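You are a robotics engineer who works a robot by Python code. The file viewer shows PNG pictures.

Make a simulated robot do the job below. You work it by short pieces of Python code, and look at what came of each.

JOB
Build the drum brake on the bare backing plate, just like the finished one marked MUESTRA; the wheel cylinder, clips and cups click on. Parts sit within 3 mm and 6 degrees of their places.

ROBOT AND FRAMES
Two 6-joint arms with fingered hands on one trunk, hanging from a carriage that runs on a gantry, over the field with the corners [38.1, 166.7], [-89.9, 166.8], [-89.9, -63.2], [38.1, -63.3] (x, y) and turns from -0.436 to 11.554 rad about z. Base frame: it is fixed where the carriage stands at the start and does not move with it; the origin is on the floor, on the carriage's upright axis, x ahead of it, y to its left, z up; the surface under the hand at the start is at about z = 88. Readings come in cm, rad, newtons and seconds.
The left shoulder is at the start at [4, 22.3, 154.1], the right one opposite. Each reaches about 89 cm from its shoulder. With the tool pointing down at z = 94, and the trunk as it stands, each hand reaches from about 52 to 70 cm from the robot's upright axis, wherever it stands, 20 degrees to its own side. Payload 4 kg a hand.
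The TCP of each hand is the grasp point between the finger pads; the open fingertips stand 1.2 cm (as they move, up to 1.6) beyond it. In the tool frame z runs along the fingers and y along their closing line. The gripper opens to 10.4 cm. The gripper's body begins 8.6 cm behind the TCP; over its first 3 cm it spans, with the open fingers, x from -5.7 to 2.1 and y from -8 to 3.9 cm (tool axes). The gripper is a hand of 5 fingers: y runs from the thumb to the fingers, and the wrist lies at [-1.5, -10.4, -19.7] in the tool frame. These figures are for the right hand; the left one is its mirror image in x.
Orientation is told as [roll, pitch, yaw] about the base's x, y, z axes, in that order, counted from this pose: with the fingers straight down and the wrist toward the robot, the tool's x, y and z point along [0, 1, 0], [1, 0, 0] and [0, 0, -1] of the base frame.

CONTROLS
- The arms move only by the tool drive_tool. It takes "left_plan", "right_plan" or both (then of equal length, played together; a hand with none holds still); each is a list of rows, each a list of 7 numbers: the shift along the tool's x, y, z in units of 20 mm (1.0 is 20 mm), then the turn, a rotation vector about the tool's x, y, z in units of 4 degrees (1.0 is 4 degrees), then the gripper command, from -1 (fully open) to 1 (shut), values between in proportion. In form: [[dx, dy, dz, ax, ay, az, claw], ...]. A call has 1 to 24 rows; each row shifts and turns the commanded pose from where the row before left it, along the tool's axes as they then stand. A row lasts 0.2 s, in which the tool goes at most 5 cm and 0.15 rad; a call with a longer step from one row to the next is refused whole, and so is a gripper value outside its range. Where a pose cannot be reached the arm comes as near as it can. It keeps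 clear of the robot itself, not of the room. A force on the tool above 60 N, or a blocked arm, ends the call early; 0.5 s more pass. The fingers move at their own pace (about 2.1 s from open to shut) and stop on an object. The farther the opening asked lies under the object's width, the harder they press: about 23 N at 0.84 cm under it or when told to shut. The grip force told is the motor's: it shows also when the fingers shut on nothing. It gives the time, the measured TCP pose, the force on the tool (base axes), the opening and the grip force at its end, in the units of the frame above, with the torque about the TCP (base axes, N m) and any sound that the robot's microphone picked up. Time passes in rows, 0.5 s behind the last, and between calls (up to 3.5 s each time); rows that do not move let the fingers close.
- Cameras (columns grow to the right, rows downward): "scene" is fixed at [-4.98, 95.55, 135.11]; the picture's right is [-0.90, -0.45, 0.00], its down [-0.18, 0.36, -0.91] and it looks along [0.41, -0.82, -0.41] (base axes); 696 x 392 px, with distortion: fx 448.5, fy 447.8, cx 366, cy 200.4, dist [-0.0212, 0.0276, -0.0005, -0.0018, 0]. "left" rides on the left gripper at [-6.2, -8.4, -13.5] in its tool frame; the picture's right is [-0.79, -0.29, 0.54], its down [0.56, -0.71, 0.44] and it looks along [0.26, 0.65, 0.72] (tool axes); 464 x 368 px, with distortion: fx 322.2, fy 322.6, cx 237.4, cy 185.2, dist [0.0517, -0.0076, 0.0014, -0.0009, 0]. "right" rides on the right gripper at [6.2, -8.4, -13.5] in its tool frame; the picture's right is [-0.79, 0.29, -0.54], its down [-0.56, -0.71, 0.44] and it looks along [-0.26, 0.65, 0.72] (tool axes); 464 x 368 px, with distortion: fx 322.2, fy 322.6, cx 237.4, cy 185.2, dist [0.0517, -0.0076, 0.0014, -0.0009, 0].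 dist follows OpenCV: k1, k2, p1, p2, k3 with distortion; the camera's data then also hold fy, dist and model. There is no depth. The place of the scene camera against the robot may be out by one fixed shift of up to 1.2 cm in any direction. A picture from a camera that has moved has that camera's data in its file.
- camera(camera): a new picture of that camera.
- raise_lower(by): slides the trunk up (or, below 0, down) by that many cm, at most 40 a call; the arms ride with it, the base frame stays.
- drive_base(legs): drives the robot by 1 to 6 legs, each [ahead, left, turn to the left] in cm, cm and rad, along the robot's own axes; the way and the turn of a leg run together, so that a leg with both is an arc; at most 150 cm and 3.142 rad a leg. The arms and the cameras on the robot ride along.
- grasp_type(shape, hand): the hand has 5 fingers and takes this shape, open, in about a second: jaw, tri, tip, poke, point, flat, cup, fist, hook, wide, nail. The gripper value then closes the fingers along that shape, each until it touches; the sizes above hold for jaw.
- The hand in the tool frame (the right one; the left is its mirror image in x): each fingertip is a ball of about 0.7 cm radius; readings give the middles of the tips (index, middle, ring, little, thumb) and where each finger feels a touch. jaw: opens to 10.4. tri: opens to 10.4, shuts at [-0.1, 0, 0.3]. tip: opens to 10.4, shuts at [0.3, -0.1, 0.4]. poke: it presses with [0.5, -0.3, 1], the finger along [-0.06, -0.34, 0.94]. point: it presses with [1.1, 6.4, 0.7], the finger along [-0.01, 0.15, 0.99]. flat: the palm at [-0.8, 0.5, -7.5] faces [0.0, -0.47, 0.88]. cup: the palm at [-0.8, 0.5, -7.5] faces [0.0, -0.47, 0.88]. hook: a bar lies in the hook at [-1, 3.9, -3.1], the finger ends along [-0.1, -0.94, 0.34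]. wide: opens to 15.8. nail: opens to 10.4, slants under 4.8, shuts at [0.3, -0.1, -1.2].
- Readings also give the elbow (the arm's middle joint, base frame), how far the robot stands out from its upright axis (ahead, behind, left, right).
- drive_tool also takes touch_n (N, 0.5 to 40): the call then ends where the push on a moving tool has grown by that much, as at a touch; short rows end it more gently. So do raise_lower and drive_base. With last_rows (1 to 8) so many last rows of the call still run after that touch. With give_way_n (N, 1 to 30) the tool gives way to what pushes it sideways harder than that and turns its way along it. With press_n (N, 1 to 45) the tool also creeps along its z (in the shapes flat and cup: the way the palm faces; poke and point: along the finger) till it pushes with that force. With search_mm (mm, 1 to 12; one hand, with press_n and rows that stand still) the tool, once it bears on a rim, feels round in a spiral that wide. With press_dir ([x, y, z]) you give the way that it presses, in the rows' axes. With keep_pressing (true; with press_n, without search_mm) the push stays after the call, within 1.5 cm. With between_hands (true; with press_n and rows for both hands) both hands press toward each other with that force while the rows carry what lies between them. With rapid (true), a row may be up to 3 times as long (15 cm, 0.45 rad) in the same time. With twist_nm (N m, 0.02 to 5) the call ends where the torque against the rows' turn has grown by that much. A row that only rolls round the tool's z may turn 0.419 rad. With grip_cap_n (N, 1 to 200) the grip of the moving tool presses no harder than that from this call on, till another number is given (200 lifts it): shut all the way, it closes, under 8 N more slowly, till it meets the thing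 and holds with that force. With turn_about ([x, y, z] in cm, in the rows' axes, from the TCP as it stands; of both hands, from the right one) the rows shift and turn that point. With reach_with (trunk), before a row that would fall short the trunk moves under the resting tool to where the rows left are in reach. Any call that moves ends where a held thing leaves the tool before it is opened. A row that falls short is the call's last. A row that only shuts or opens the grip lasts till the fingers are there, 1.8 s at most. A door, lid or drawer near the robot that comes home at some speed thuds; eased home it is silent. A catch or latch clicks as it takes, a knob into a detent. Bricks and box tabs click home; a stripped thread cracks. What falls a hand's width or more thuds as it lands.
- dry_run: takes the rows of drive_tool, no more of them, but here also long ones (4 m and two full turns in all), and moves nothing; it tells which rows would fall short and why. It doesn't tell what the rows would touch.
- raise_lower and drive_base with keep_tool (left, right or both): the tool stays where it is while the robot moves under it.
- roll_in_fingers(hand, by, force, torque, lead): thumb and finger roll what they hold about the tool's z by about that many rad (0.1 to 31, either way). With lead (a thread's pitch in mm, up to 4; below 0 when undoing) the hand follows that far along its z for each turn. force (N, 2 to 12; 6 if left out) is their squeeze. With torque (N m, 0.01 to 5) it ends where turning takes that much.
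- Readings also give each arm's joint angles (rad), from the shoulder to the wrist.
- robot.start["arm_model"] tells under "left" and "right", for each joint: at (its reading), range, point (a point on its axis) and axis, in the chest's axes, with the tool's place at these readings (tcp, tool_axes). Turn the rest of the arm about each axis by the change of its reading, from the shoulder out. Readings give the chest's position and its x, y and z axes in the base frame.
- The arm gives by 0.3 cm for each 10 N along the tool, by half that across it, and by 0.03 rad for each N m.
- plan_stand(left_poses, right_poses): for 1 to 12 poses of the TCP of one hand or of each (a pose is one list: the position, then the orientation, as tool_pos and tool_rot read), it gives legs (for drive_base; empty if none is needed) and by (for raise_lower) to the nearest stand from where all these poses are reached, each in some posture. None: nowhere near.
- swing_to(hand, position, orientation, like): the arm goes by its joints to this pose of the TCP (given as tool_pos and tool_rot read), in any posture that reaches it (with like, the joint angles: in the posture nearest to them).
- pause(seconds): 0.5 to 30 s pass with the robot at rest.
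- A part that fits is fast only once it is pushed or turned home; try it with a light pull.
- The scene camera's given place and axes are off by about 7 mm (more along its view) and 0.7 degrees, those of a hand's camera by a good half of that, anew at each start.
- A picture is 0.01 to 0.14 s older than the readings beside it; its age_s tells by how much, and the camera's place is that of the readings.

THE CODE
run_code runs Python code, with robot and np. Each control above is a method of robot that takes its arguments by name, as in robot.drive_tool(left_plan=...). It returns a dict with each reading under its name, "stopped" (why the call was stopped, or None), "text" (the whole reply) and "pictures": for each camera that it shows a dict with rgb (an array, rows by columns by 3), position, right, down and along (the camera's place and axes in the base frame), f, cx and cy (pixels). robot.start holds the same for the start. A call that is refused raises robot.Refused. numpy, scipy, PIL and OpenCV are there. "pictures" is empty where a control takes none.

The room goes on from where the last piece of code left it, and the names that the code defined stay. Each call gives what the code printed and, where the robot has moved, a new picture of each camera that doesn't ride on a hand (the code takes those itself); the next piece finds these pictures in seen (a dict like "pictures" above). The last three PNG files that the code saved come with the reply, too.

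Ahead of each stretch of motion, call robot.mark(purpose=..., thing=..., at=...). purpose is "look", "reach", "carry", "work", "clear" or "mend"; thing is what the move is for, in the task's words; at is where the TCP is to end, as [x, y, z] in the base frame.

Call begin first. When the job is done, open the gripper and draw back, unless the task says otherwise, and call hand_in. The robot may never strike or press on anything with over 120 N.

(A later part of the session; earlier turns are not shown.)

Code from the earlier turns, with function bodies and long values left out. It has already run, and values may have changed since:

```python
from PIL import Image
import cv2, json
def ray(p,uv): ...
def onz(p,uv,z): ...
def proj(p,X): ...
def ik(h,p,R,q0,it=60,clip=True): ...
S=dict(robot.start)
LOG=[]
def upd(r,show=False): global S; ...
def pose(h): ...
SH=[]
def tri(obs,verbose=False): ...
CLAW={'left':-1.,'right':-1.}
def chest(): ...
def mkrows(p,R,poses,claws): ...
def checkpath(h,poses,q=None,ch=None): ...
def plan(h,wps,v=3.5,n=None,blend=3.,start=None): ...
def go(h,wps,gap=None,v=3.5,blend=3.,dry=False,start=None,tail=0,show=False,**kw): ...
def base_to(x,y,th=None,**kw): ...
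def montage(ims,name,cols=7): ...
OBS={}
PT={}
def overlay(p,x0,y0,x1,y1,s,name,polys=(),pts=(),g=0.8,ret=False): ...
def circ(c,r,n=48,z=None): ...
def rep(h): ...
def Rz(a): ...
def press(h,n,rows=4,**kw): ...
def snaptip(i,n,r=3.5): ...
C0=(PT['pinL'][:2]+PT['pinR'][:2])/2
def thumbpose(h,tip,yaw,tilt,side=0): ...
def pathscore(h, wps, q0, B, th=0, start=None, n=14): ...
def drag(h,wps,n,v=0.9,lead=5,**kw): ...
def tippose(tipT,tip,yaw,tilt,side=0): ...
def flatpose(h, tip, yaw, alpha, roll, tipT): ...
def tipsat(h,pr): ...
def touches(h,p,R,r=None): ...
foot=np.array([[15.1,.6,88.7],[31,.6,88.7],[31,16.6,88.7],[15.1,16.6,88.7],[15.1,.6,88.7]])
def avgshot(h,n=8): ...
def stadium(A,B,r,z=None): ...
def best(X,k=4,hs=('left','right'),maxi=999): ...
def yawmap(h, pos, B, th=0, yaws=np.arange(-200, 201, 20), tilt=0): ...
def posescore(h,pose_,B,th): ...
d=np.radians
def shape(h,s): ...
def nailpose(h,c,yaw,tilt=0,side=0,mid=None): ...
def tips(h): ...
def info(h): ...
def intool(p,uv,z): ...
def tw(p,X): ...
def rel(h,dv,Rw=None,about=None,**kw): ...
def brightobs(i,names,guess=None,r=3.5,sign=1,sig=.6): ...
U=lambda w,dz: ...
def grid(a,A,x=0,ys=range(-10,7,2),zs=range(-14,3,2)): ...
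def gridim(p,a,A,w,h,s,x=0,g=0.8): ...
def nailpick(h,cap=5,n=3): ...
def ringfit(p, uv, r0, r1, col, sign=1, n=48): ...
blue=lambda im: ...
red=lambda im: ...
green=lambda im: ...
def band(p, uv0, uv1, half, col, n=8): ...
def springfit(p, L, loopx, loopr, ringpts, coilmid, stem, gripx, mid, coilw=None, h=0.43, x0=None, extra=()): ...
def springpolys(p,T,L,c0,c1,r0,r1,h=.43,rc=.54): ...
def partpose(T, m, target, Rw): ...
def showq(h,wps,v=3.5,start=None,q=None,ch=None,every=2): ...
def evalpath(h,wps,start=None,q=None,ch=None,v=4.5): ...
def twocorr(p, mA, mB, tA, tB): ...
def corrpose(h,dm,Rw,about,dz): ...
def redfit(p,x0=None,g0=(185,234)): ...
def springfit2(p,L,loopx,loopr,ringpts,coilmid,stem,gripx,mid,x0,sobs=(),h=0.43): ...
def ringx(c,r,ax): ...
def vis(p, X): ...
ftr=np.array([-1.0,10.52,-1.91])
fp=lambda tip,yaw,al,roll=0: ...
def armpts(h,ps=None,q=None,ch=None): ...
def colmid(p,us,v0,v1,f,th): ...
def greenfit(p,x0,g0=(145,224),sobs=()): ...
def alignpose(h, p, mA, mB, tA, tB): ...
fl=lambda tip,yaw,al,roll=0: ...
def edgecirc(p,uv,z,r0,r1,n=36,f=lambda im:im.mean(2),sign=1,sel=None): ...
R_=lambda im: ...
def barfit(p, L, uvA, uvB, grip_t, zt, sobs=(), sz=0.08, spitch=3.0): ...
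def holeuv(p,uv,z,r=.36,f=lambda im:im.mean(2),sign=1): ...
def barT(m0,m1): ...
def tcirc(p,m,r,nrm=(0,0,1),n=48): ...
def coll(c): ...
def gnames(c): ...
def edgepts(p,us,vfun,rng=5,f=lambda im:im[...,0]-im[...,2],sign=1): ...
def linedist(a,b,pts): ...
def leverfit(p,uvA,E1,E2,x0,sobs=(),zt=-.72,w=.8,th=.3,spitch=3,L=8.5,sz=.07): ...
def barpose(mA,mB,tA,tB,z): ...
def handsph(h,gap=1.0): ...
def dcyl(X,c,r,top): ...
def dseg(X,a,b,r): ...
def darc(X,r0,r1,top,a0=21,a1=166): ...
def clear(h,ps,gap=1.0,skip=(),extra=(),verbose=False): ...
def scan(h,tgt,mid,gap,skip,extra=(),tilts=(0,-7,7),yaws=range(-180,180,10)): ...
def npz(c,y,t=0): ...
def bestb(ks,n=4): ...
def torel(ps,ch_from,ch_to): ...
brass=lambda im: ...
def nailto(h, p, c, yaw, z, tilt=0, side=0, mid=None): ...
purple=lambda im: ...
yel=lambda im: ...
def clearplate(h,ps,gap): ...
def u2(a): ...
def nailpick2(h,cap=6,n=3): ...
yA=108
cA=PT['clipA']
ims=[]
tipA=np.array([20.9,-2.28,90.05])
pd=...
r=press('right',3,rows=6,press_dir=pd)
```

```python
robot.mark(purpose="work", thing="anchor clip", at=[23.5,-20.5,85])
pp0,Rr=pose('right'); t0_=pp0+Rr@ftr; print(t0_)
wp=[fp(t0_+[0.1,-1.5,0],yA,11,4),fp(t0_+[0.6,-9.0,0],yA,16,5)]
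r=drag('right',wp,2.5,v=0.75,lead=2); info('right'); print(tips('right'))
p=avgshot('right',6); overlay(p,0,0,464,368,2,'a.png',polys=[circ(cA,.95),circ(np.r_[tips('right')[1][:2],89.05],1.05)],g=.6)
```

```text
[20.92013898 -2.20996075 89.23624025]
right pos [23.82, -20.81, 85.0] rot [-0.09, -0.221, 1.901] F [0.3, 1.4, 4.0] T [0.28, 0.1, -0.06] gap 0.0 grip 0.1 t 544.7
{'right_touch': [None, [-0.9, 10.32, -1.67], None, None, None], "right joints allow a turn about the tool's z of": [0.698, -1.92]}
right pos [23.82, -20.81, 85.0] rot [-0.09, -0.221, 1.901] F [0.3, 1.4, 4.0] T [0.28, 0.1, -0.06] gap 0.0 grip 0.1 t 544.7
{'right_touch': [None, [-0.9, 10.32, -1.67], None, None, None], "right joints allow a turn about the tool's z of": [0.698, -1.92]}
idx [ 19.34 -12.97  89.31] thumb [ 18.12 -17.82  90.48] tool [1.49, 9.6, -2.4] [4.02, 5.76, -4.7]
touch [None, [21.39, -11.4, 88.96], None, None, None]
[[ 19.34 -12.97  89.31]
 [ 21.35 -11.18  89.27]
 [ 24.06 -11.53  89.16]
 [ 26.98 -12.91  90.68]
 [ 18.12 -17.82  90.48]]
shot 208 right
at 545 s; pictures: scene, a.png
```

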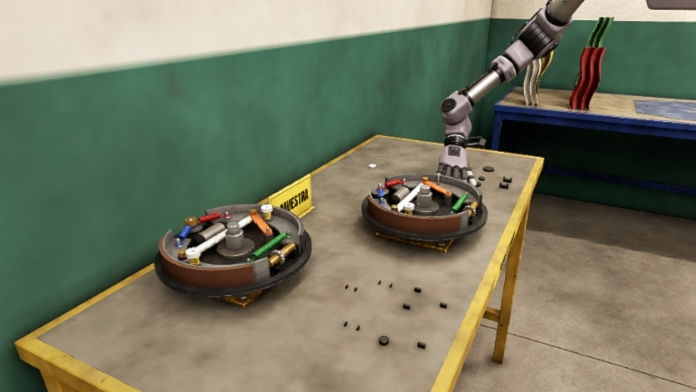

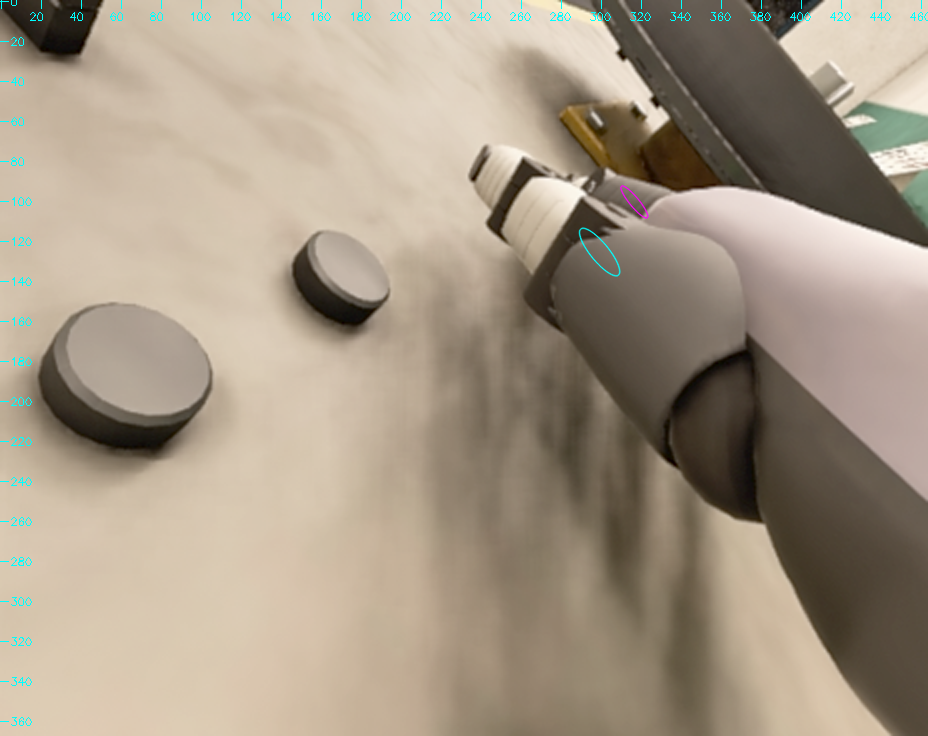

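```python
robot.mark(purpose="clear", thing="anchor clip", at=[29,-19,90])
pp0,Rr=pose('right'); t0_=pp0+Rr@ftr
r=go('right',[fp(t0_+[0,0,2.2],yA,16,3),fp(t0_+[7,-1,5.0],yA+8,16,0)],v=2.0,blend=1.5); rep('right')
p=avgshot('right',8); overlay(p,0,0,464,368,2,'a.png',polys=[circ(np.r_[t0_[:2],89.05],1.05),circ([28.1,5.35,88.95],1.1),foot],g=.6)
print([k for k in PT], [(k,list(OBS[k])) for k in OBS if 'wash' in k.lower() or k.startswith('w')])
Wc=np.array([28.1,5.35,88.95]); vv=[]
for pk_ in SH:
    o=pk_['position']; u=proj(pk_,Wc); hh,ww=pk_['rgb'].shape[:2]
    if (Wc-o)@pk_['along']>0 and 3<u[0]<ww-3 and 3<u[1]<hh-3:
        dd=o-Wc; t=(92.55-Wc[2])/dd[2]; X=Wc+dd*t
        if t>1 or np.hypot(*(X[:2]-C0[:2]))>14: vv.append((pk_['i'],u.round(0).tolist(),o.round(0).tolist()))
print(vv)
```

```text
right pos [31.91, -21.57, 90.11] rot [0.001, -0.196, 2.022] F [0.0, 0.8, 0.6] T [-0.04, 0.01, 0.02] gap 0.0 grip 0.0 t 546.9
{"right joints allow a turn about the tool's z of": [0.873, -1.571]}
shot 209 right
['washer', 'cup2', 'clipS1', 'bhole', 'oval', 'clipS2', 'disc1', 'pinR', 'bp1', 'bp3', 'hub', 'anchor', 'lev', 'stud1', 'stud2', 'm_anchor', 'm_pinBlue', 'm_pinRed', 'm_hub', 'm_cupR', 'm_cupL', 'm_clipR', 'm_clipL', 'm_lev', 'm_gR', 'm_gL', 'gloop1', 'rloop1', 'pinL', 'sA', 'sB', 'purple', 'bp2', 'gloop2', 'cup1', 'dp1', 'dp2', 'dhole', 'dp3', 'clipA', 'sL', 'sR', 'rL', 'rR', 'gL', 'gR', 'earA', 'earB', 'earC', 'rloop2', 'footA', 'footB', 'boltA', 'cornL', 'sLb', 'levb', 'sLc', 'sL2', 'pinLb', 'pinLw'] [('washer', [1, 3, 4, 6, 'S', 10, 11, 12, 29, 30, 31, 33, 34])]
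[(40, [364.0, 298.0], [-9.0, 21.0, 94.0]), (42, [365.0, 323.0], [-1.0, 17.0, 89.0]), (44, [389.0, 308.0], [-3.0, 20.0, 89.0]), (46, [451.0, 277.0], [-5.0, 28.0, 89.0]), (50, [117.0, 151.0], [3.0, 46.0, 94.0]), (51, [95.0, 182.0], [4.0, 37.0, 94.0]), (53, [95.0, 190.0], [4.0, 36.0, 91.0]), (54, [118.0, 162.0], [3.0, 45.0, 91.0]), (55, [174.0, 96.0], [17.0, 47.0, 94.0]), (57, [167.0, 122.0], [18.0, 37.0, 91.0]), (58, [167.0, 120.0], [18.0, 37.0, 90.0]), (59, [151.0, 115.0], [16.0, 41.0, 91.0]), (61, [151.0, 115.0], [16.0, 41.0, 91.0]), (66, [117.0, 99.0], [11.0, 49.0, 94.0]), (67, [176.0, 140.0], [12.0, 49.0, 94.0]), (68, [216.0, 152.0], [12.0, 48.0, 96.0]), (118, [187.0, 4.0], [13.0, 45.0, 96.0]), (207, [347.0, 142.0], [23.0, -32.0, 97.0]), (208, [367.0, 139.0], [21.0, -34.0, 96.0]), (209, [320.0, 129.0], [31.0, -34.0, 102.0])]
at 547 s; pictures: scene, a.png
```

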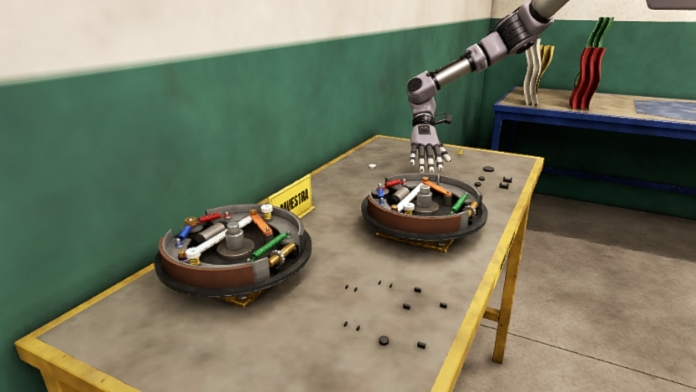

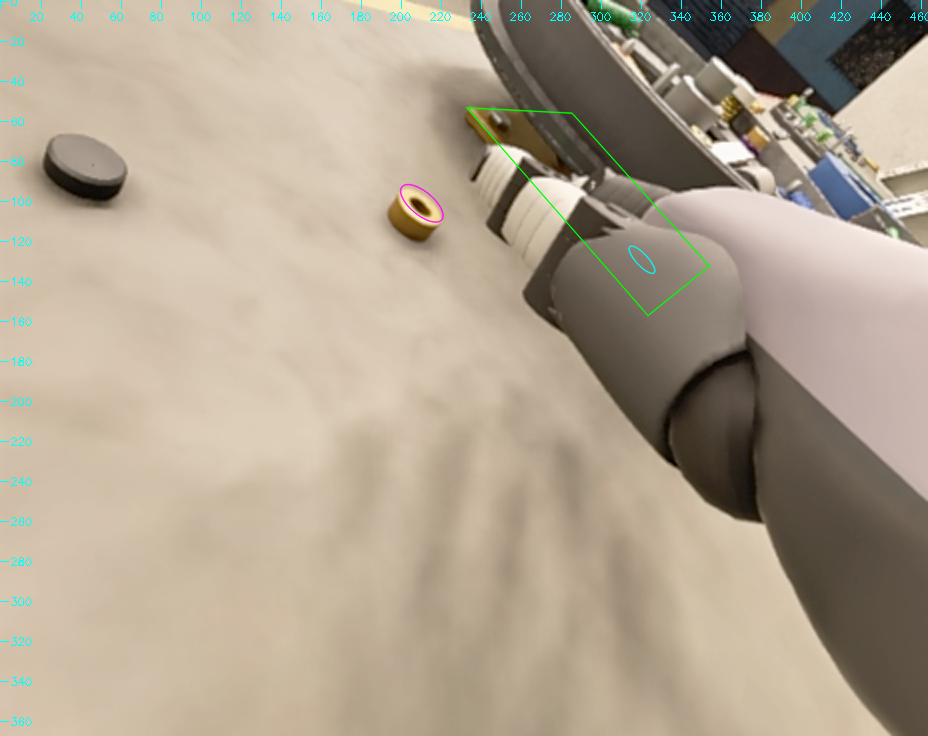

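```python
print('clipA',onz(SH[209],(209.6,102),89.05))
ims=[]
for k in (40,42,50,51,55,57,66,67,68,118):
    pk_=SH[k]; u=proj(pk_,Wc); x0=int(np.clip(u[0]-25,0,414)); y0=int(np.clip(u[1]-25,0,318))
    im=overlay(pk_,x0,y0,x0+50,y0+50,6,'',polys=[circ(Wc,1.1)],g=.5,ret=True); cv2.putText(im,str(k),(130,290),0,.6,(0,255,0),1); ims.append(im)
montage(ims,'a.png',cols=5)
```

```text
clipA [ 21.51304702 -11.46978423  89.05      ]
at 547 s; pictures: a.png
```

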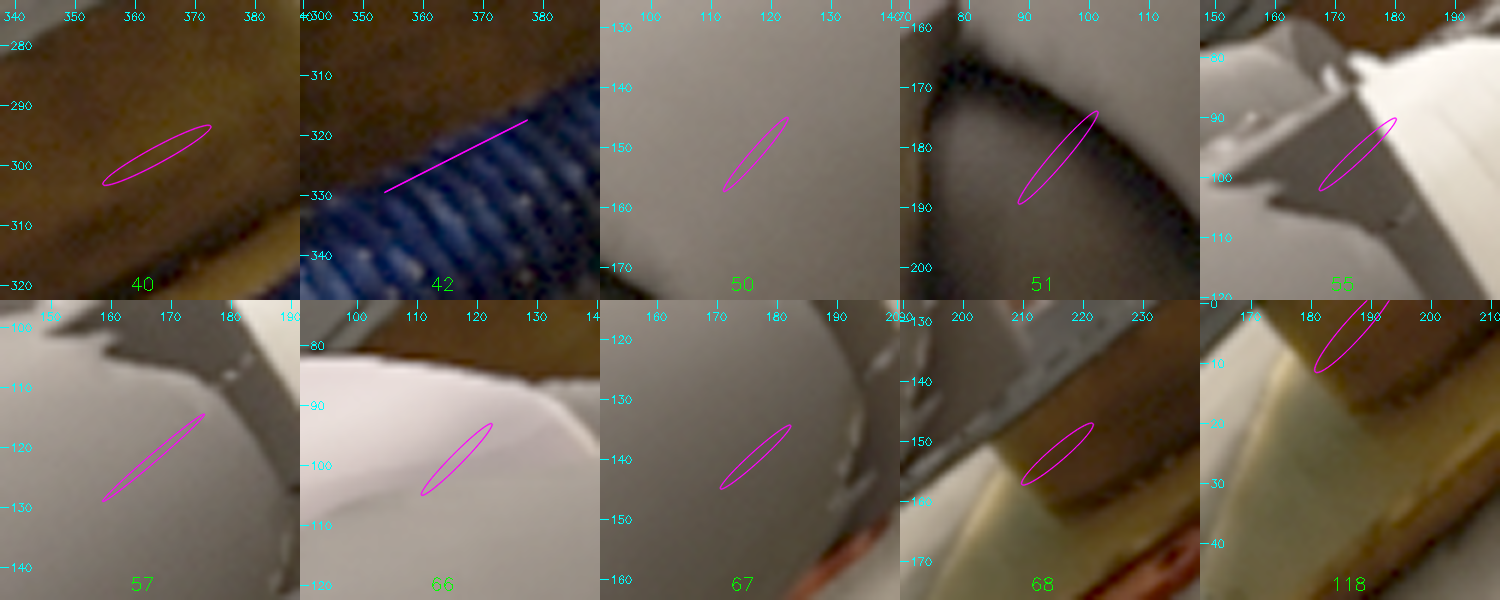

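```python
vv=[]
for pk_ in SH:
    o=pk_['position']; u=proj(pk_,Wc); hh,ww=pk_['rgb'].shape[:2]
    if pk_['h']!='scene' and (Wc-o)@pk_['along']>0 and -10<u[0]<ww+10 and -10<u[1]<hh+10 and o[1]<10:
        dd=o-Wc; t=(92.55-Wc[2])/dd[2]; X=Wc+dd*t
        R_=np.hypot(*(X[:2]-C0[:2]))
        if R_>11.5: vv.append((pk_['i'],round(R_,1),u.round(0).tolist(),o.round(0).tolist()))
print(vv)
ims=[]
for k,_,_,_ in vv[:6]:
    pk_=SH[k]; u=proj(pk_,Wc); x0=int(np.clip(u[0]-35,0,394)); y0=int(np.clip(u[1]-35,0,298))
    im=overlay(pk_,x0,y0,x0+70,y0+70,7,'',polys=[circ(Wc,1.1),foot],g=.5,ret=True); cv2.putText(im,str(k),(230,480),0,.6,(0,255,0),1); ims.append(im)
montage(ims,'a.png',cols=3)
```

```text
[(25, np.float64(13.7), [124.0, 91.0], [47.0, -45.0, 113.0]), (207, np.float64(20.2), [347.0, 142.0], [23.0, -32.0, 97.0]), (208, np.float64(23.3), [367.0, 139.0], [21.0, -34.0, 96.0]), (209, np.float64(15.6), [320.0, 129.0], [31.0, -34.0, 102.0])]
at 547 s; pictures: a.png
```

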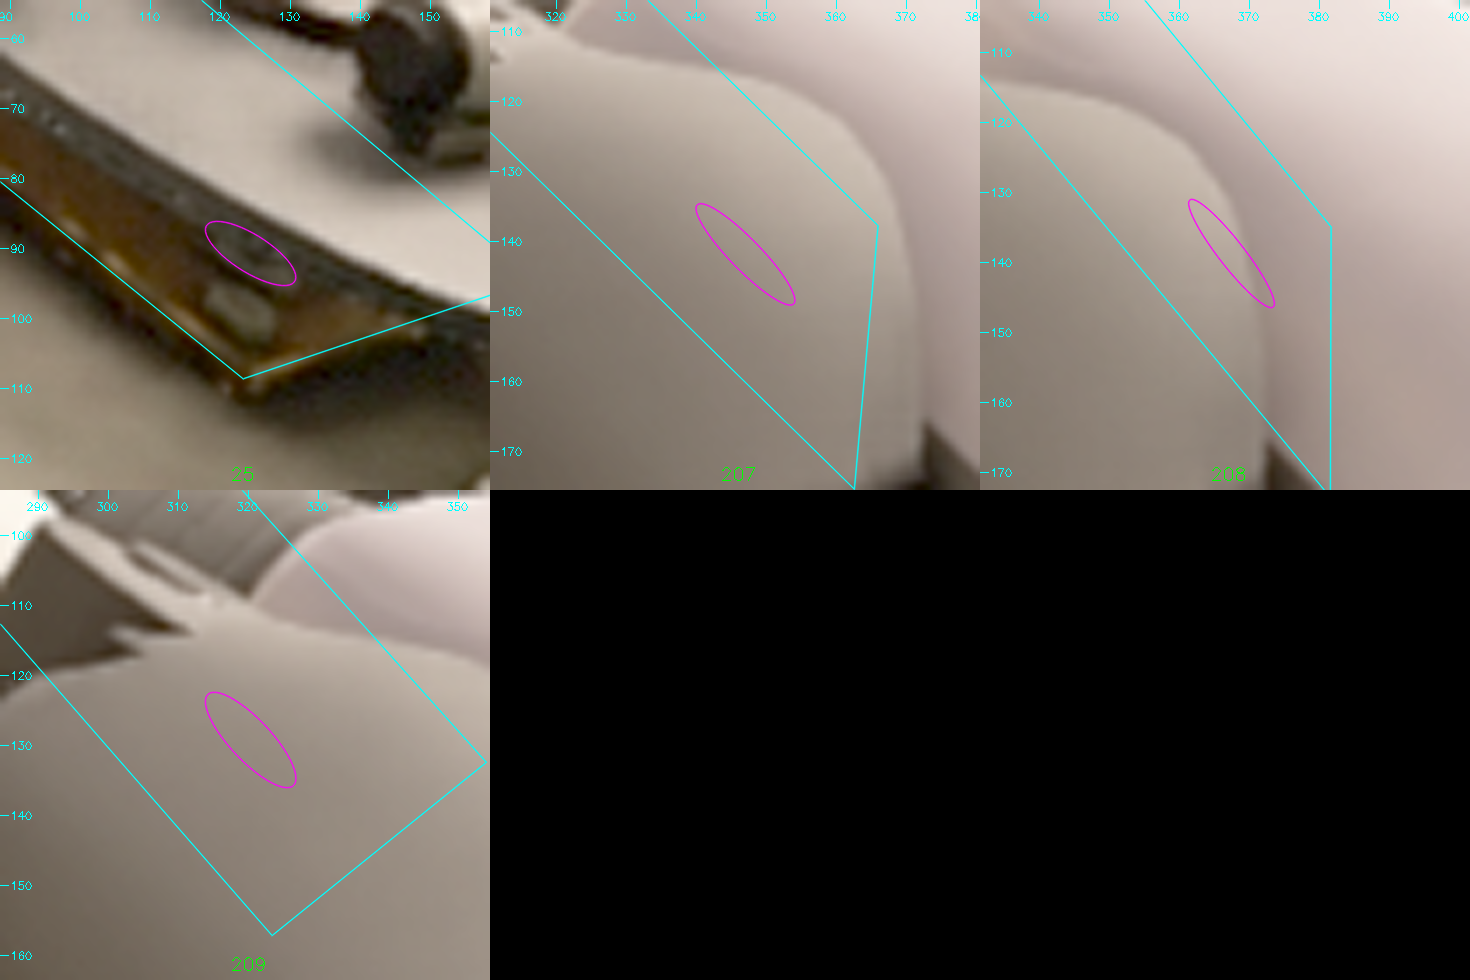

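```python
fti=np.array([1.52,9.55,-2.37])
fi=lambda tip,yaw,al,roll=0:flatpose('right',tip,yaw,al,roll,fti)
def wpath(yw):
    look=fi(Wc+u2(-38)*11.5+[0,0,5.2],yw,1)
    return [look,fi(Wc+u2(-35)*9.5+[0,0,1.3],yw,4),fi(Wc+u2(-28)*4+[0,0,.95],yw,1),fi(Wc+[0,0,.65],yw,-1),fi(Wc+u2(-25)*4.5+[0,0,.1],yw,3),fi([38,-2,89],yw,12)]
c,H=chest(); out=[]
for yw in (115,125,135):
    for bx,by,bt,bz in [(-26,-13,54,149),(-26,-13,54,141),(-20,-13,54,149),(-20,-18,58,149),(-16,-18,58,149),(-16,-24,65,149),(-12,-20,62,149),(-20,-13,54,143),(-8,-20,62,149)]:
        ch_=(np.array([bx,by,bz],float),Rz(d(bt))); ps=pose('right')
        q_,e=ik('right',ch_[1].T@(ps[0]-ch_[0]),ch_[1].T@ps[1],np.array(S['right_joint angles']),it=60)
        w,q2,dq=evalpath('right',wpath(yw),start=ps,q=q_,ch=ch_); out.append((yw,bx,by,bt,bz,round(e,3),round(float(w),2),round(float(dq),2),q2.round(2).tolist()))
for o in out: print(o)
```

```text
(115, -26, -13, 54, 149, np.float64(0.0), -1.0, 0.54, [0.41, 0.73, 0.0, 0.34, 1.69, -1.52, -2.19])
(115, -26, -13, 54, 141, np.float64(0.0), -1.0, 0.6, [0.68, 0.72, 0.0, 0.18, 1.63, -1.67, -2.13])
(115, -20, -13, 54, 149, np.float64(0.0), -1.0, 0.6, [0.6, 0.63, 0.0, 0.08, 1.67, -1.56, -2.3])
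(115, -20, -18, 58, 149, np.float64(0.0), -1.0, 0.6, [0.54, 0.63, 0.0, 0.17, 1.75, -1.52, -2.23])
(115, -16, -18, 58, 149, np.float64(0.0), -1.0, 0.37, [0.31, 0.58, 0.0, 0.52, 1.81, -1.33, -2.09])
(115, -16, -24, 65, 149, np.float64(0.0), -1.0, 0.49, [0.42, 0.59, 0.0, 0.27, 1.85, -1.33, -2.2])
(115, -12, -20, 62, 149, np.float64(0.0), 0.42, 0.24, [0.01, 0.63, 0.0, 0.94, 1.78, -1.11, -1.84])
(115, -20, -13, 54, 143, np.float64(0.0), 0.25, 0.3, [0.34, 0.69, 0.0, 0.64, 1.65, -1.39, -1.93])
(115, -8, -20, 62, 149, np.float64(0.0), 0.35, 0.2, [-0.14, 0.62, 0.0, 1.17, 1.76, -1.0, -1.75])
(125, -26, -13, 54, 149, np.float64(0.0), -1.0, 0.6, [0.5, 0.71, 0.0, 0.24, 1.59, -1.59, -2.25])
(125, -26, -13, 54, 141, np.float64(0.0), -1.0, 0.64, [0.53, 0.71, 0.0, 0.51, 1.67, -1.78, -2.0])
(125, -20, -13, 54, 149, np.float64(0.0), -1.0, 0.65, [0.44, 0.66, 0.0, 0.33, 1.64, -1.57, -2.23])
(125, -20, -18, 58, 149, np.float64(0.0), -1.0, 0.57, [0.41, 0.63, 0.0, 0.47, 1.73, -1.6, -2.1])
(125, -16, -18, 58, 149, np.float64(0.0), -1.0, 0.6, [0.45, 0.61, 0.0, 0.36, 1.69, -1.55, -2.19])
(125, -16, -24, 65, 149, np.float64(0.0), -1.0, 0.68, [0.43, 0.64, 0.0, 0.32, 1.77, -1.48, -2.18])
(125, -12, -20, 62, 149, np.float64(0.0), -1.0, 0.4, [0.33, 0.58, 0.0, 0.48, 1.75, -1.42, -2.16])
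(125, -20, -13, 54, 143, np.float64(0.0), -1.0, 0.58, [0.49, 0.69, 0.0, 0.44, 1.66, -1.66, -2.1])
(125, -8, -20, 62, 149, np.float64(0.0), 0.35, 0.26, [0.04, 0.59, 0.0, 0.97, 1.67, -1.22, -1.88])
(135, -26, -13, 54, 149, np.float64(0.0), -1.0, 0.6, [0.51, 0.7, 0.0, 0.24, 1.54, -1.62, -2.27])
(135, -26, -13, 54, 141, np.float64(0.0), -1.0, 0.56, [0.52, 0.76, 0.0, 0.45, 1.58, -1.73, -2.09])
(135, -20, -13, 54, 149, np.float64(0.0), -1.0, 0.35, [0.28, 0.68, 0.0, 0.64, 1.67, -1.58, -2.1])
(135, -20, -18, 58, 149, np.float64(0.0), -1.0, 0.65, [0.49, 0.62, 0.0, 0.39, 1.58, -1.66, -2.19])
(135, -16, -18, 58, 149, np.float64(0.0), -1.0, 0.6, [0.48, 0.6, 0.0, 0.36, 1.58, -1.61, -2.22])
(135, -16, -24, 65, 149, np.float64(0.0), -1.0, 0.6, [0.42, 0.64, 0.0, 0.39, 1.69, -1.55, -2.17])
(135, -12, -20, 62, 149, np.float64(0.0), -1.0, 0.6, [0.51, 0.57, 0.0, 0.27, 1.59, -1.63, -2.28])
(135, -20, -13, 54, 143, np.float64(0.0), -1.0, 0.36, [0.39, 0.7, 0.0, 0.65, 1.66, -1.71, -2.03])
(135, -8, -20, 62, 149, np.float64(0.0), -1.0, 0.51, [0.51, 0.49, 0.0, 0.23, 1.54, -1.5, -2.33])
at 547 s; pictures: none, as the robot has not moved
```

```python
yW=122
robot.mark(purpose="reach", thing="washer", at=list(map(float,fi(Wc+[0,0,.65],yW,-1)[0])))
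r=base_to(-6,-20,d(62),keep_tool='right'); print(r.get('stopped'),S['robot x, y, heading']); rep('right'); print(S['right_joint angles'])
wp=wpath(yW); print(evalpath('right',wp))
r=go('right',[wp[0]],v=2.5); info('right')
p=avgshot('right',12); i=len(SH)-1
overlay(p,0,0,464,368,2,'a.png',polys=[circ(Wc,1.1),foot,circ([29.7,2.15,89.3],.6)],g=.5)
u=proj(p,Wc); print(u,p['position'])
overlay(p,int(u[0])-45,int(u[1])-45,int(u[0])+45,int(u[1])+45,10,'b.png',polys=[circ(Wc,1.1)],g=.5)
```

```text
None [-5.94, -19.76, 1.086]
right pos [31.88, -21.56, 90.07] rot [0.003, -0.195, 2.024] F [0.4, 0.1, 0.5] T [-0.01, -0.02, -0.03] gap 0.0 grip 0.1 t 551.8
[-0.864, 0.857, 0.0, 1.892, 1.819, -0.51, -1.58]
(np.float64(0.3239643651442643), array([-0.0845581 ,  0.59350164,  0.        ,  1.13546369,  1.69919684, -1.1124072 , -1.79427272]), np.float64(0.2219898479822151))
right pos [42.25, -7.31, 87.75] rot [0.0, -0.467, 2.135] F [0.2, -0.2, -0.2] T [0.01, 0.06, 0.01] gap 0.0 grip 0.1 t 554.2
{"right joints allow a turn about the tool's z of": [0.873, -1.571]}
idx [36.98 -1.78 94.22] thumb [37.23 -6.9  94.54] tool [1.49, 9.6, -2.4] [4.02, 5.76, -4.7]
shot 210 right
[202.05913233 100.48678093] [ 44.44053936 -22.26314906  96.13857969]
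at 554 s; pictures: scene, a.png, b.png
```

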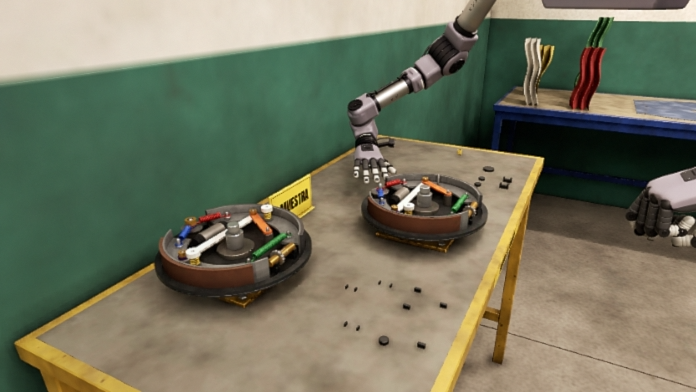

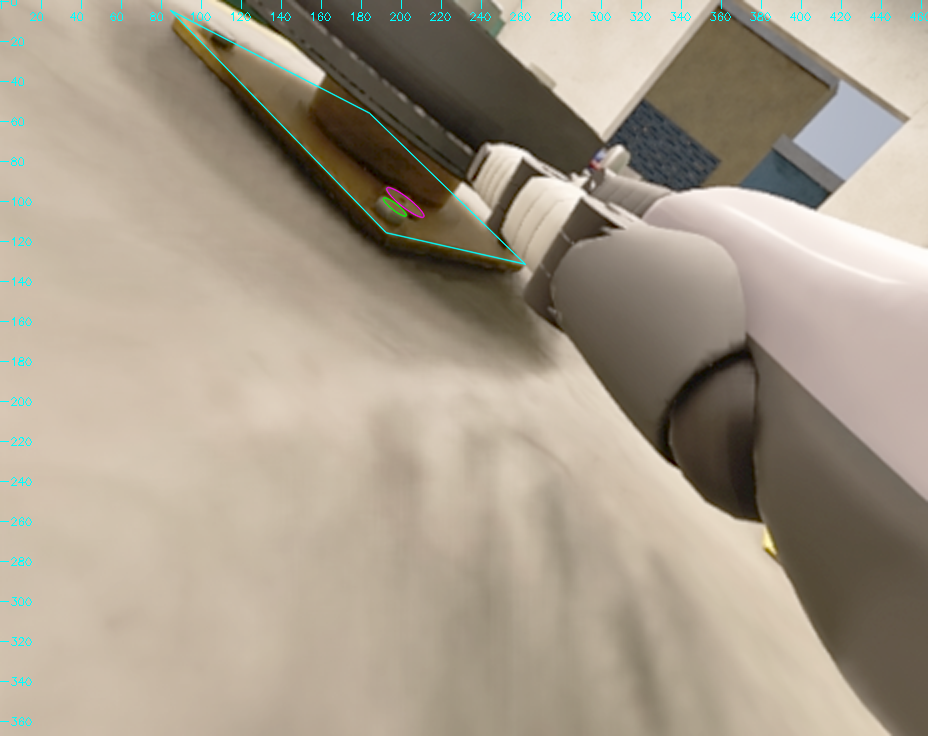

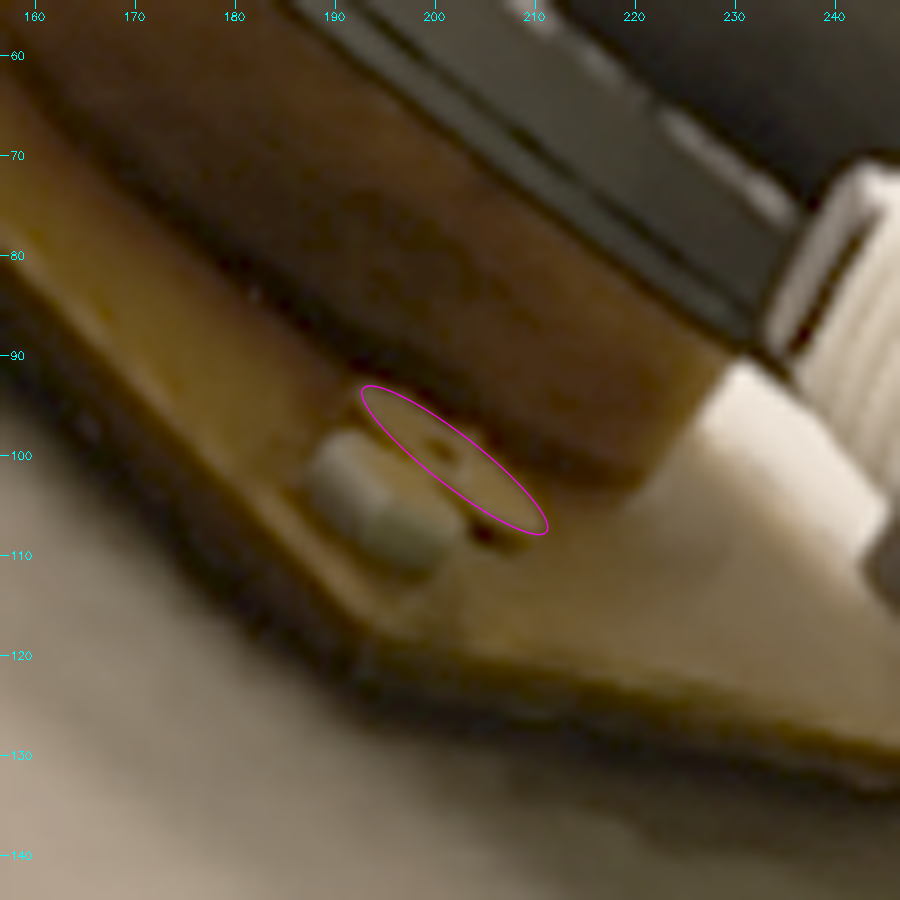

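```python
p=SH[210]
ims=[overlay(p,182,85,218,121,16,'',g=.45,ret=True),overlay(SH[25],106,76,142,112,16,'',g=.45,ret=True)]
Image.fromarray(np.hstack(ims)).save('a.png')
print(tri([(p,np.array([201.2,100.0])),(SH[25],np.array([124.3,90.7]))]))
for z in (88.85,88.95,89.05): print(z,onz(p,(201.2,100.0),z).round(2),onz(SH[25],(124.3,90.7),z).round(2))
print('corner',onz(p,(194,118),88.7),onz(SH[25],(123.3,108.5),88.7), tri([(p,np.array([194,118.])),(SH[25],np.array([123.3,108.5]))]))
print(p['rp']-p['tp'],PT['footA'],PT['footB'],PT['boltA'])
```

```text
(array([28.15455718,  5.10544775, 89.00308544]), array([ 0.20352935, -0.01940236, -0.3204446 ,  0.09541512]))
88.85 [27.82  5.63 88.85] [28.03  5.54 88.85]
88.95 [28.05  5.25 88.95] [28.11  5.33 88.95]
89.05 [28.28  4.87 89.05] [28.19  5.11 89.05]
corner [31.32354053  0.46870739 88.7       ] [30.99838411  0.63892681 88.7       ] (array([30.7965388 ,  1.35399844, 88.39302025]), array([-0.23486044,  0.03532714,  0.39558532, -0.1429725 ]))
[-0.09542462 -0.11757904 -0.03672965] [15.19787444 16.43744534 88.59782753] [30.9631901  16.1660684  88.50973981] [16.32739626 15.43135875 89.30006604]
at 554 s; pictures: a.png
```

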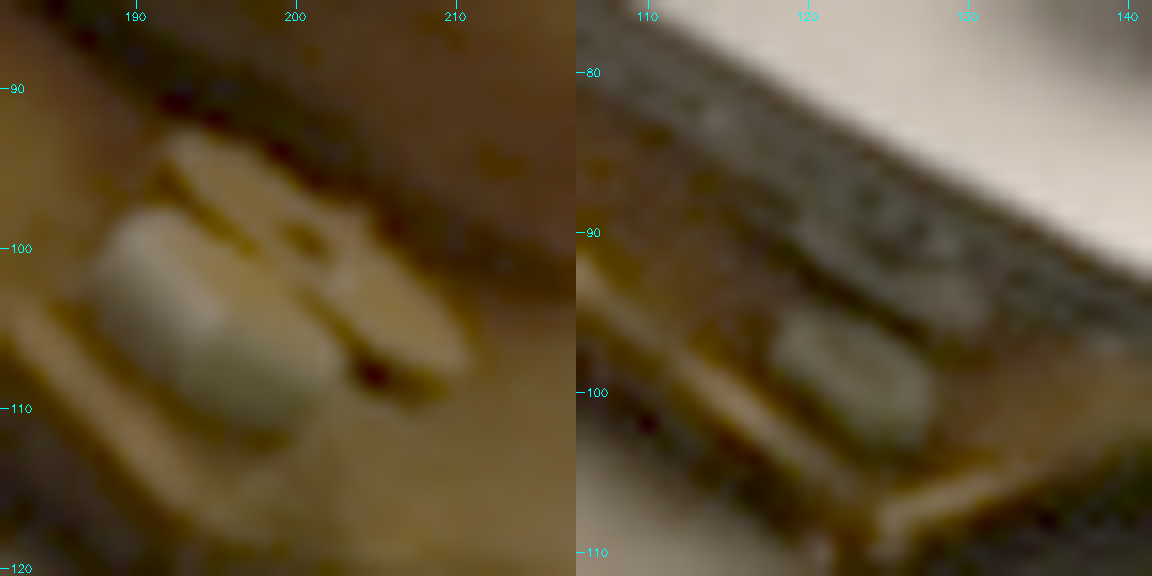

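```python
a_=onz(p,(201.1,100.2),88.95); dv_=u2(-59.5); lat=np.array([-dv_[1],dv_[0],0])
Wm=np.array([28.11,5.33,88.95]); Wm=Wm+lat*((a_-Wm)@lat)+lat*(((p['rp']-p['tp'])@lat)); print(a_,Wm,proj(p,[29.75,2.1,89.3]))
s0=Wm+u2(120)*.45
r=go('right',[fi(Wm+u2(-30)*9.9+[0,0,1.5],yW,4)],v=2.0); rep('right')
r=go('right',[fi(Wm+u2(-20)*4.5+[0,0,.98],yW,0.5),fi(s0+[0,0,.88],yW,-1.5)],v=1.0,touch_n=2.5); info('right'); print(tips('right'))
```

```text
[28.10461283  5.167393   88.95      ] [27.91262872  5.21373943 88.95      ] [196.78198772 103.05957076]
right pos [41.87, -5.53, 84.57] rot [0.005, -0.42, 2.123] F [0.6, 0.9, -0.5] T [-0.01, 0.03, 0.0] gap 0.0 grip 0.1 t 555.2
{"right joints allow a turn about the tool's z of": [1.047, -1.571]}
right pos [32.94, 0.46, 82.87] rot [-0.001, -0.516, 2.132] F [-0.2, 0.1, 0.7] T [0.03, 0.0, 0.03] gap 0.0 grip 0.1 t 560.2
{"right joints allow a turn about the tool's z of": [1.047, -1.571]}
idx [27.88  5.71 89.74] thumb [28.1  0.6 89.8] tool [1.49, 9.6, -2.45] [4.02, 5.76, -4.7]
[[27.88  5.71 89.74]
 [29.34  7.98 89.77]
 [32.05  8.4  89.28]
 [35.39  7.64 89.74]
 [28.1   0.6  89.8 ]]
at 560 s; pictures: scene
```

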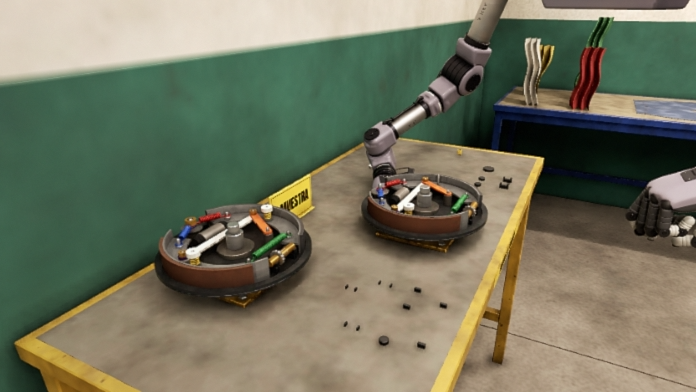

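```python
pd=(pose('right')[1].T@[0,0,-1.]).tolist()
r=press('right',2.5,rows=8,press_dir=pd); info('right'); print(tips('right'))
p=avgshot('right',6); overlay(p,150,0,464,250,3,'a.png',polys=[circ(Wc,1.1),foot,circ([29.75,2.1,89.3],.7)],g=.5)
```

```text
right pos [33.04, 0.55, 82.65] rot [0.0, -0.519, 2.129] F [0.1, 0.5, 1.8] T [0.16, 0.11, -0.03] gap 0.0 grip 0.0 t 561.9
{'left_mean force': [-0.08, 0.08, -0.03], 'right_mean force': [0.14, 0.09, 1.44], 'right_touch': [[1.69, 9.49, -2.05], None, None, None, None], "right joints allow a turn about the tool's z of": [1.047, -1.571]}
right pos [33.04, 0.55, 82.65] rot [0.0, -0.519, 2.129] F [0.1, 0.5, 1.8] T [0.16, 0.11, -0.03] gap 0.0 grip 0.0 t 561.9
{'left_mean force': [-0.08, 0.08, -0.03], 'right_mean force': [0.14, 0.09, 1.44], 'right_touch': [[1.69, 9.49, -2.05], None, None, None, None], "right joints allow a turn about the tool's z of": [1.047, -1.571]}
idx [28.02  5.83 89.63] thumb [28.31  0.59 89.66] tool [1.46, 9.66, -2.52] [3.99, 5.68, -4.83]
touch [[27.78, 5.78, 89.14], None, None, None, None]
[[28.02  5.83 89.63]
 [29.48  8.07 89.57]
 [32.18  8.48 89.08]
 [35.53  7.71 89.52]
 [28.31  0.59 89.66]]
shot 211 right
at 562 s; pictures: scene, a.png
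```

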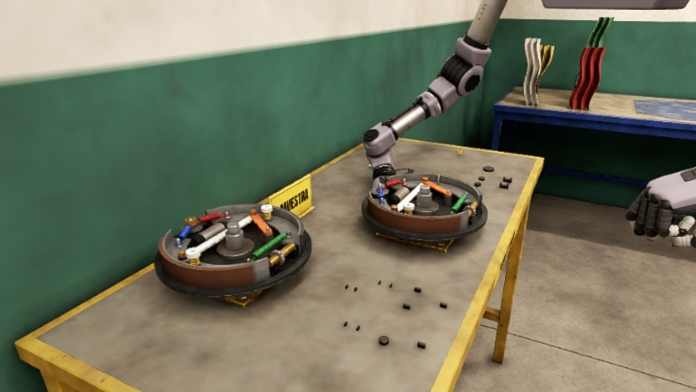

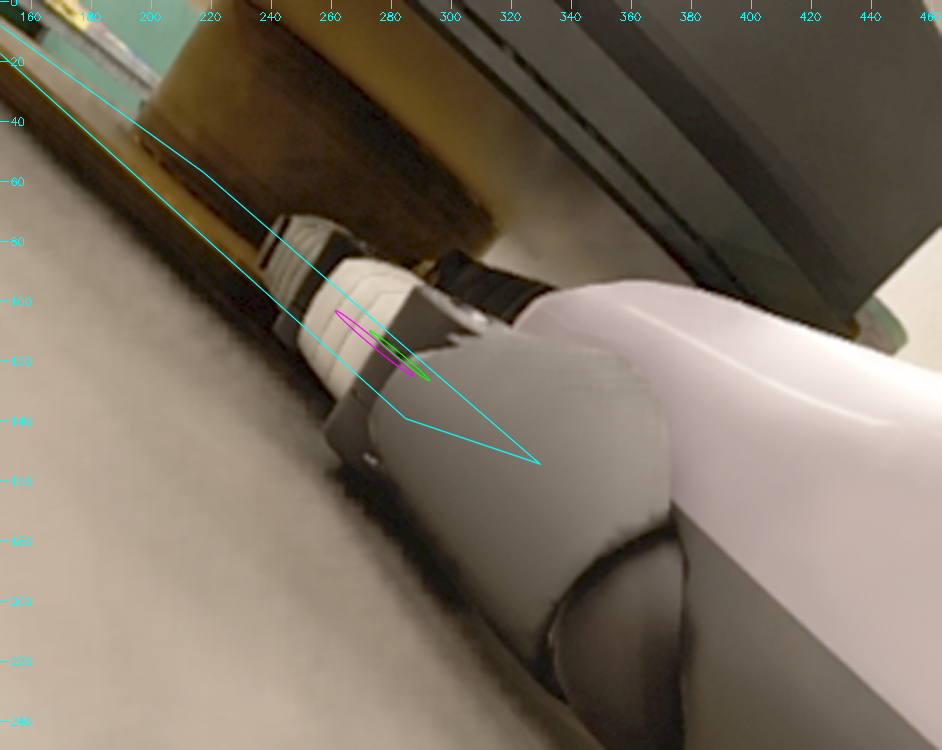

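```python
robot.mark(purpose="work", thing="washer", at=[43.0,-8.0,84.0])
pp0,Rr=pose('right'); t0_=pp0+Rr@fti; print(t0_)
def drag2(h,wps,n,v=0.5,lead=1,blend=.4,**kw):
    p_,R_=pose(h); ps=[(p_,R_)]*lead+plan(h,wps,v,start=(p_,R_),blend=blend); ck=checkpath(h,ps); assert ck['err']<3e-3,ck
    rows=mkrows(p_,R_,ps,[CLAW[h]]*len(ps)); assert len(rows)<=24,len(rows)
    r=upd(robot.drive_tool(**{h+'_plan':rows},press_n=n,press_dir=(R_.T@[0,0,-1.]).tolist(),**kw)); return r
wp=[fi(t0_+[0.27,-1.0,0],yW,-1.5),fi(t0_+[2.3,-1.55,0],yW,2,2)]
r=drag2('right',wp,2.0,v=.35); info('right'); print(tips('right'))
```

```text
[27.98118075  5.78149348 89.44482331]
right pos [35.49, -1.27, 82.8] rot [-0.042, -0.455, 2.155] F [-0.8, -0.8, 4.1] T [0.14, 0.09, 0.01] gap 0.0 grip 0.2 t 565.2
{'right_touch': [[1.74, 9.36, -2.11], None, None, None, None], "right joints allow a turn about the tool's z of": [1.047, -1.571]}
idx [29.99  4.2  89.25] thumb [30.02 -1.27 89.27] tool [1.46, 9.66, -2.52] [4.37, 5.55, -4.68]
touch [[29.82, 3.99, 88.74], None, None, None, None]
[[29.99  4.2  89.25]
 [31.44  6.45 89.21]
 [34.17  6.86 88.88]
 [37.48  6.13 89.58]
 [30.02 -1.27 89.27]]
at 565 s; pictures: scene
```

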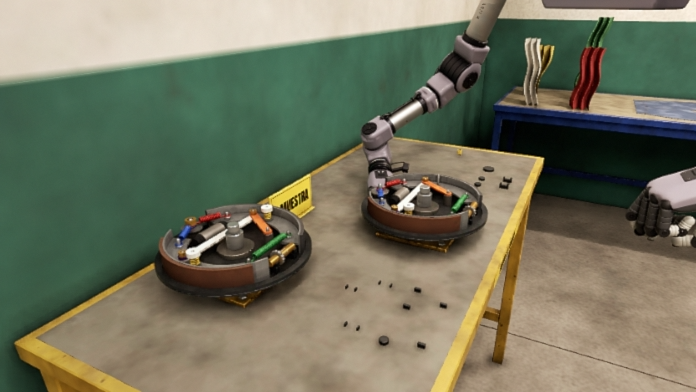

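```python
p=avgshot('right',10); i=len(SH)-1
overlay(p,170,30,310,170,6,'a.png',polys=[circ(Wc,1.1),foot,circ([29.75,2.1,89.3],.7),circ([29.9,4.1,88.95],1.1)],g=.5)
print(p['tp'],p['rp'],SH[211]['tp'],SH[211]['rp'])
for l in LOG[-30:]:
    if 'right_touch' in l: print(l['time_s'],l['right_tool_pos'],l['right_touch'],l['right_wrist_force'],l['right_ft_torque'],l['right_fingertips'][0])
```

```text
shot 212 right
[35.67646411 -1.21532592 83.04888467] [35.49 -1.27 82.8 ] [32.94497424  0.37497919 82.73927737] [33.04  0.55 82.65]
522.4 [23.35, 18.75, 96.82] [[0.6, 0.77, -1.28], None, None, None, [0.13, -1.32, -1.24]] [0.5, 0.9, 0.3] [0.0, 0.02, 0.01] [0.67, 1.29, -1.22]
523.8 [23.28, 18.6, 96.73] [[0.33, 0.78, -0.8], None, None, None, [0.25, -1.47, -0.95]] [-1.0, 0.1, 2.9] [0.04, -0.01, 0.04] [0.69, 1.2, -1.22]
524.9 [23.27, 18.56, 96.91] [[0.42, 0.74, -0.79], None, None, None, [0.13, -1.27, -0.95]] [0.5, 1.2, -4.8] [0.01, -0.02, -0.01] [0.66, 1.23, -1.07]
540.7 [22.87, -11.47, 84.16] [None, [-0.75, 10.82, -1.59], None, None, None] [-0.2, -0.1, 0.7] [0.16, 0.04, 0.02] [1.49, 9.6, -2.4]
544.7 [23.82, -20.81, 85.0] [None, [-0.9, 10.32, -1.67], None, None, None] [0.3, 1.4, 4.0] [0.28, 0.1, -0.06] [1.49, 9.6, -2.4]
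561.9 [33.04, 0.55, 82.65] [[1.69, 9.49, -2.05], None, None, None, None] [0.1, 0.5, 1.8] [0.16, 0.11, -0.03] [1.46, 9.66, -2.52]
565.2 [35.49, -1.27, 82.8] [[1.74, 9.36, -2.11], None, None, None, None] [-0.8, -0.8, 4.1] [0.14, 0.09, 0.01] [1.46, 9.66, -2.52]
at 565 s; pictures: a.png
```

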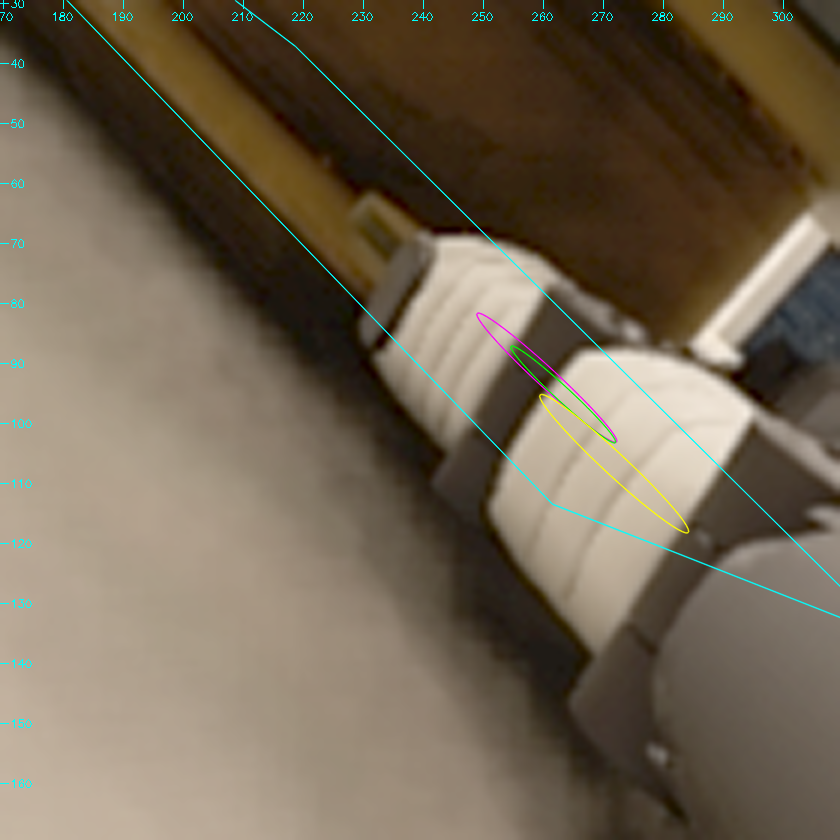

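```python
for z in (88.7,88.95,89.3): print(z,onz(p,(232,63),z).round(2))
print(p['position'], ray(p,(232,63))[0])
ims=[overlay(p,205,40,265,100,9,'',g=.42,ret=True),overlay(SH[211],205,50,265,110,9,'',g=.42,ret=True)]
Image.fromarray(np.hstack(ims)).save('a.png')
print([proj(p,X).round(1) for X in ([16.33,2.1,89.3],[16.33,15.43,89.3],[29.75,15.43,89.3])])
overlay(p,0,0,464,368,2,'b.png',g=.5)
```

```text
88.7 [23.43  7.88 88.7 ]
88.95 [24.77  5.56 88.95]
89.3 [26.66  2.31 89.3 ]
[ 37.47601851 -16.37442974  91.30920704] [-0.49896763  0.86165082 -0.09267773]
[array([134.9, -35.4]), array([224.2,  35.6]), array([311.3, 121.4])]
at 565 s; pictures: a.png, b.png
```

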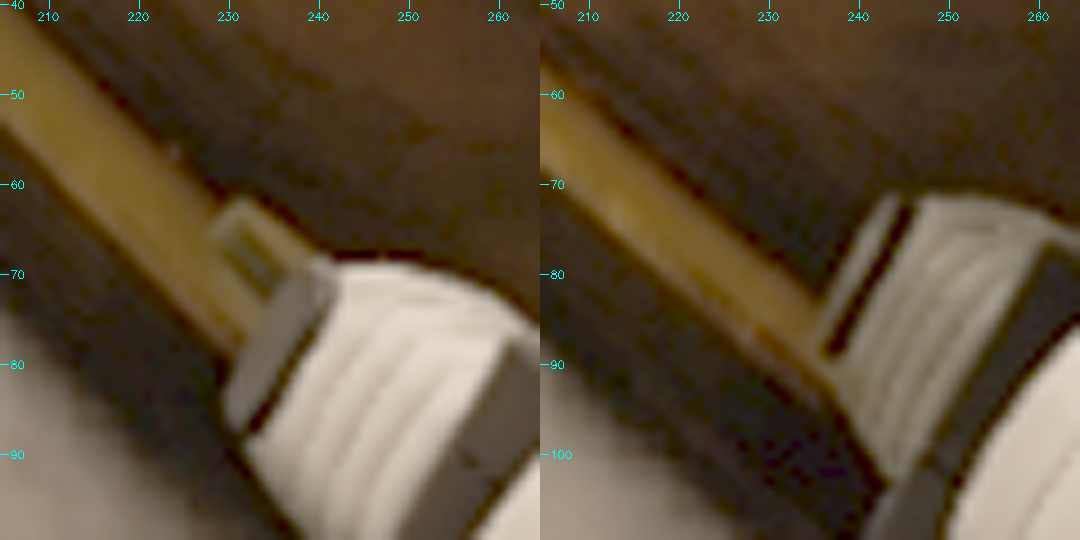

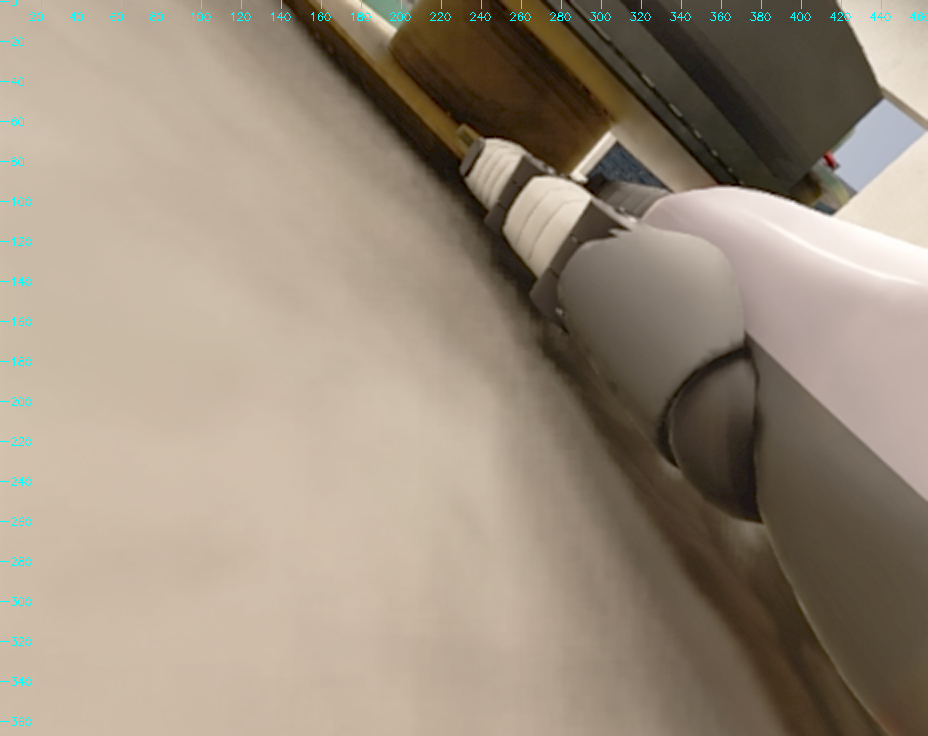

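```python
robot.mark(purpose="mend", thing="washer", at=[42,-6,87])
pp0,Rr=pose('right'); t0_=pp0+Rr@fti; print(t0_)
r=go('right',[fi(t0_+[0,0,.75],yW,2,1),fi(t0_+[3.5,-1.0,.9],yW,5,0)],v=1.2,blend=.6); info('right')
p=avgshot('right',16); i=len(SH)-1
overlay(p,150,10,290,150,6,'a.png',polys=[circ(Wc,1.1),foot,circ([29.75,2.1,89.3],.7)],g=.5); print(p['position'],p['rp']-p['tp'])
```

```text
[29.96737695  4.14857302 89.06653821]
right pos [39.17, -2.84, 83.99] rot [-0.008, -0.394, 2.126] F [0.5, 0.3, 0.6] T [-0.02, -0.01, -0.01] gap 0.0 grip 0.0 t 567.1
{"right joints allow a turn about the tool's z of": [4.189, -1.571]}
idx [33.65  3.08 89.88] thumb [33.83 -2.09 90.4 ] tool [1.55, 9.59, -2.4] [4.11, 5.65, -4.63]
shot 213 right
[ 40.85223404 -17.28557567  93.45955006] [-0.09095318 -0.10903826 -0.14749081]
at 567 s; pictures: scene, a.png
```

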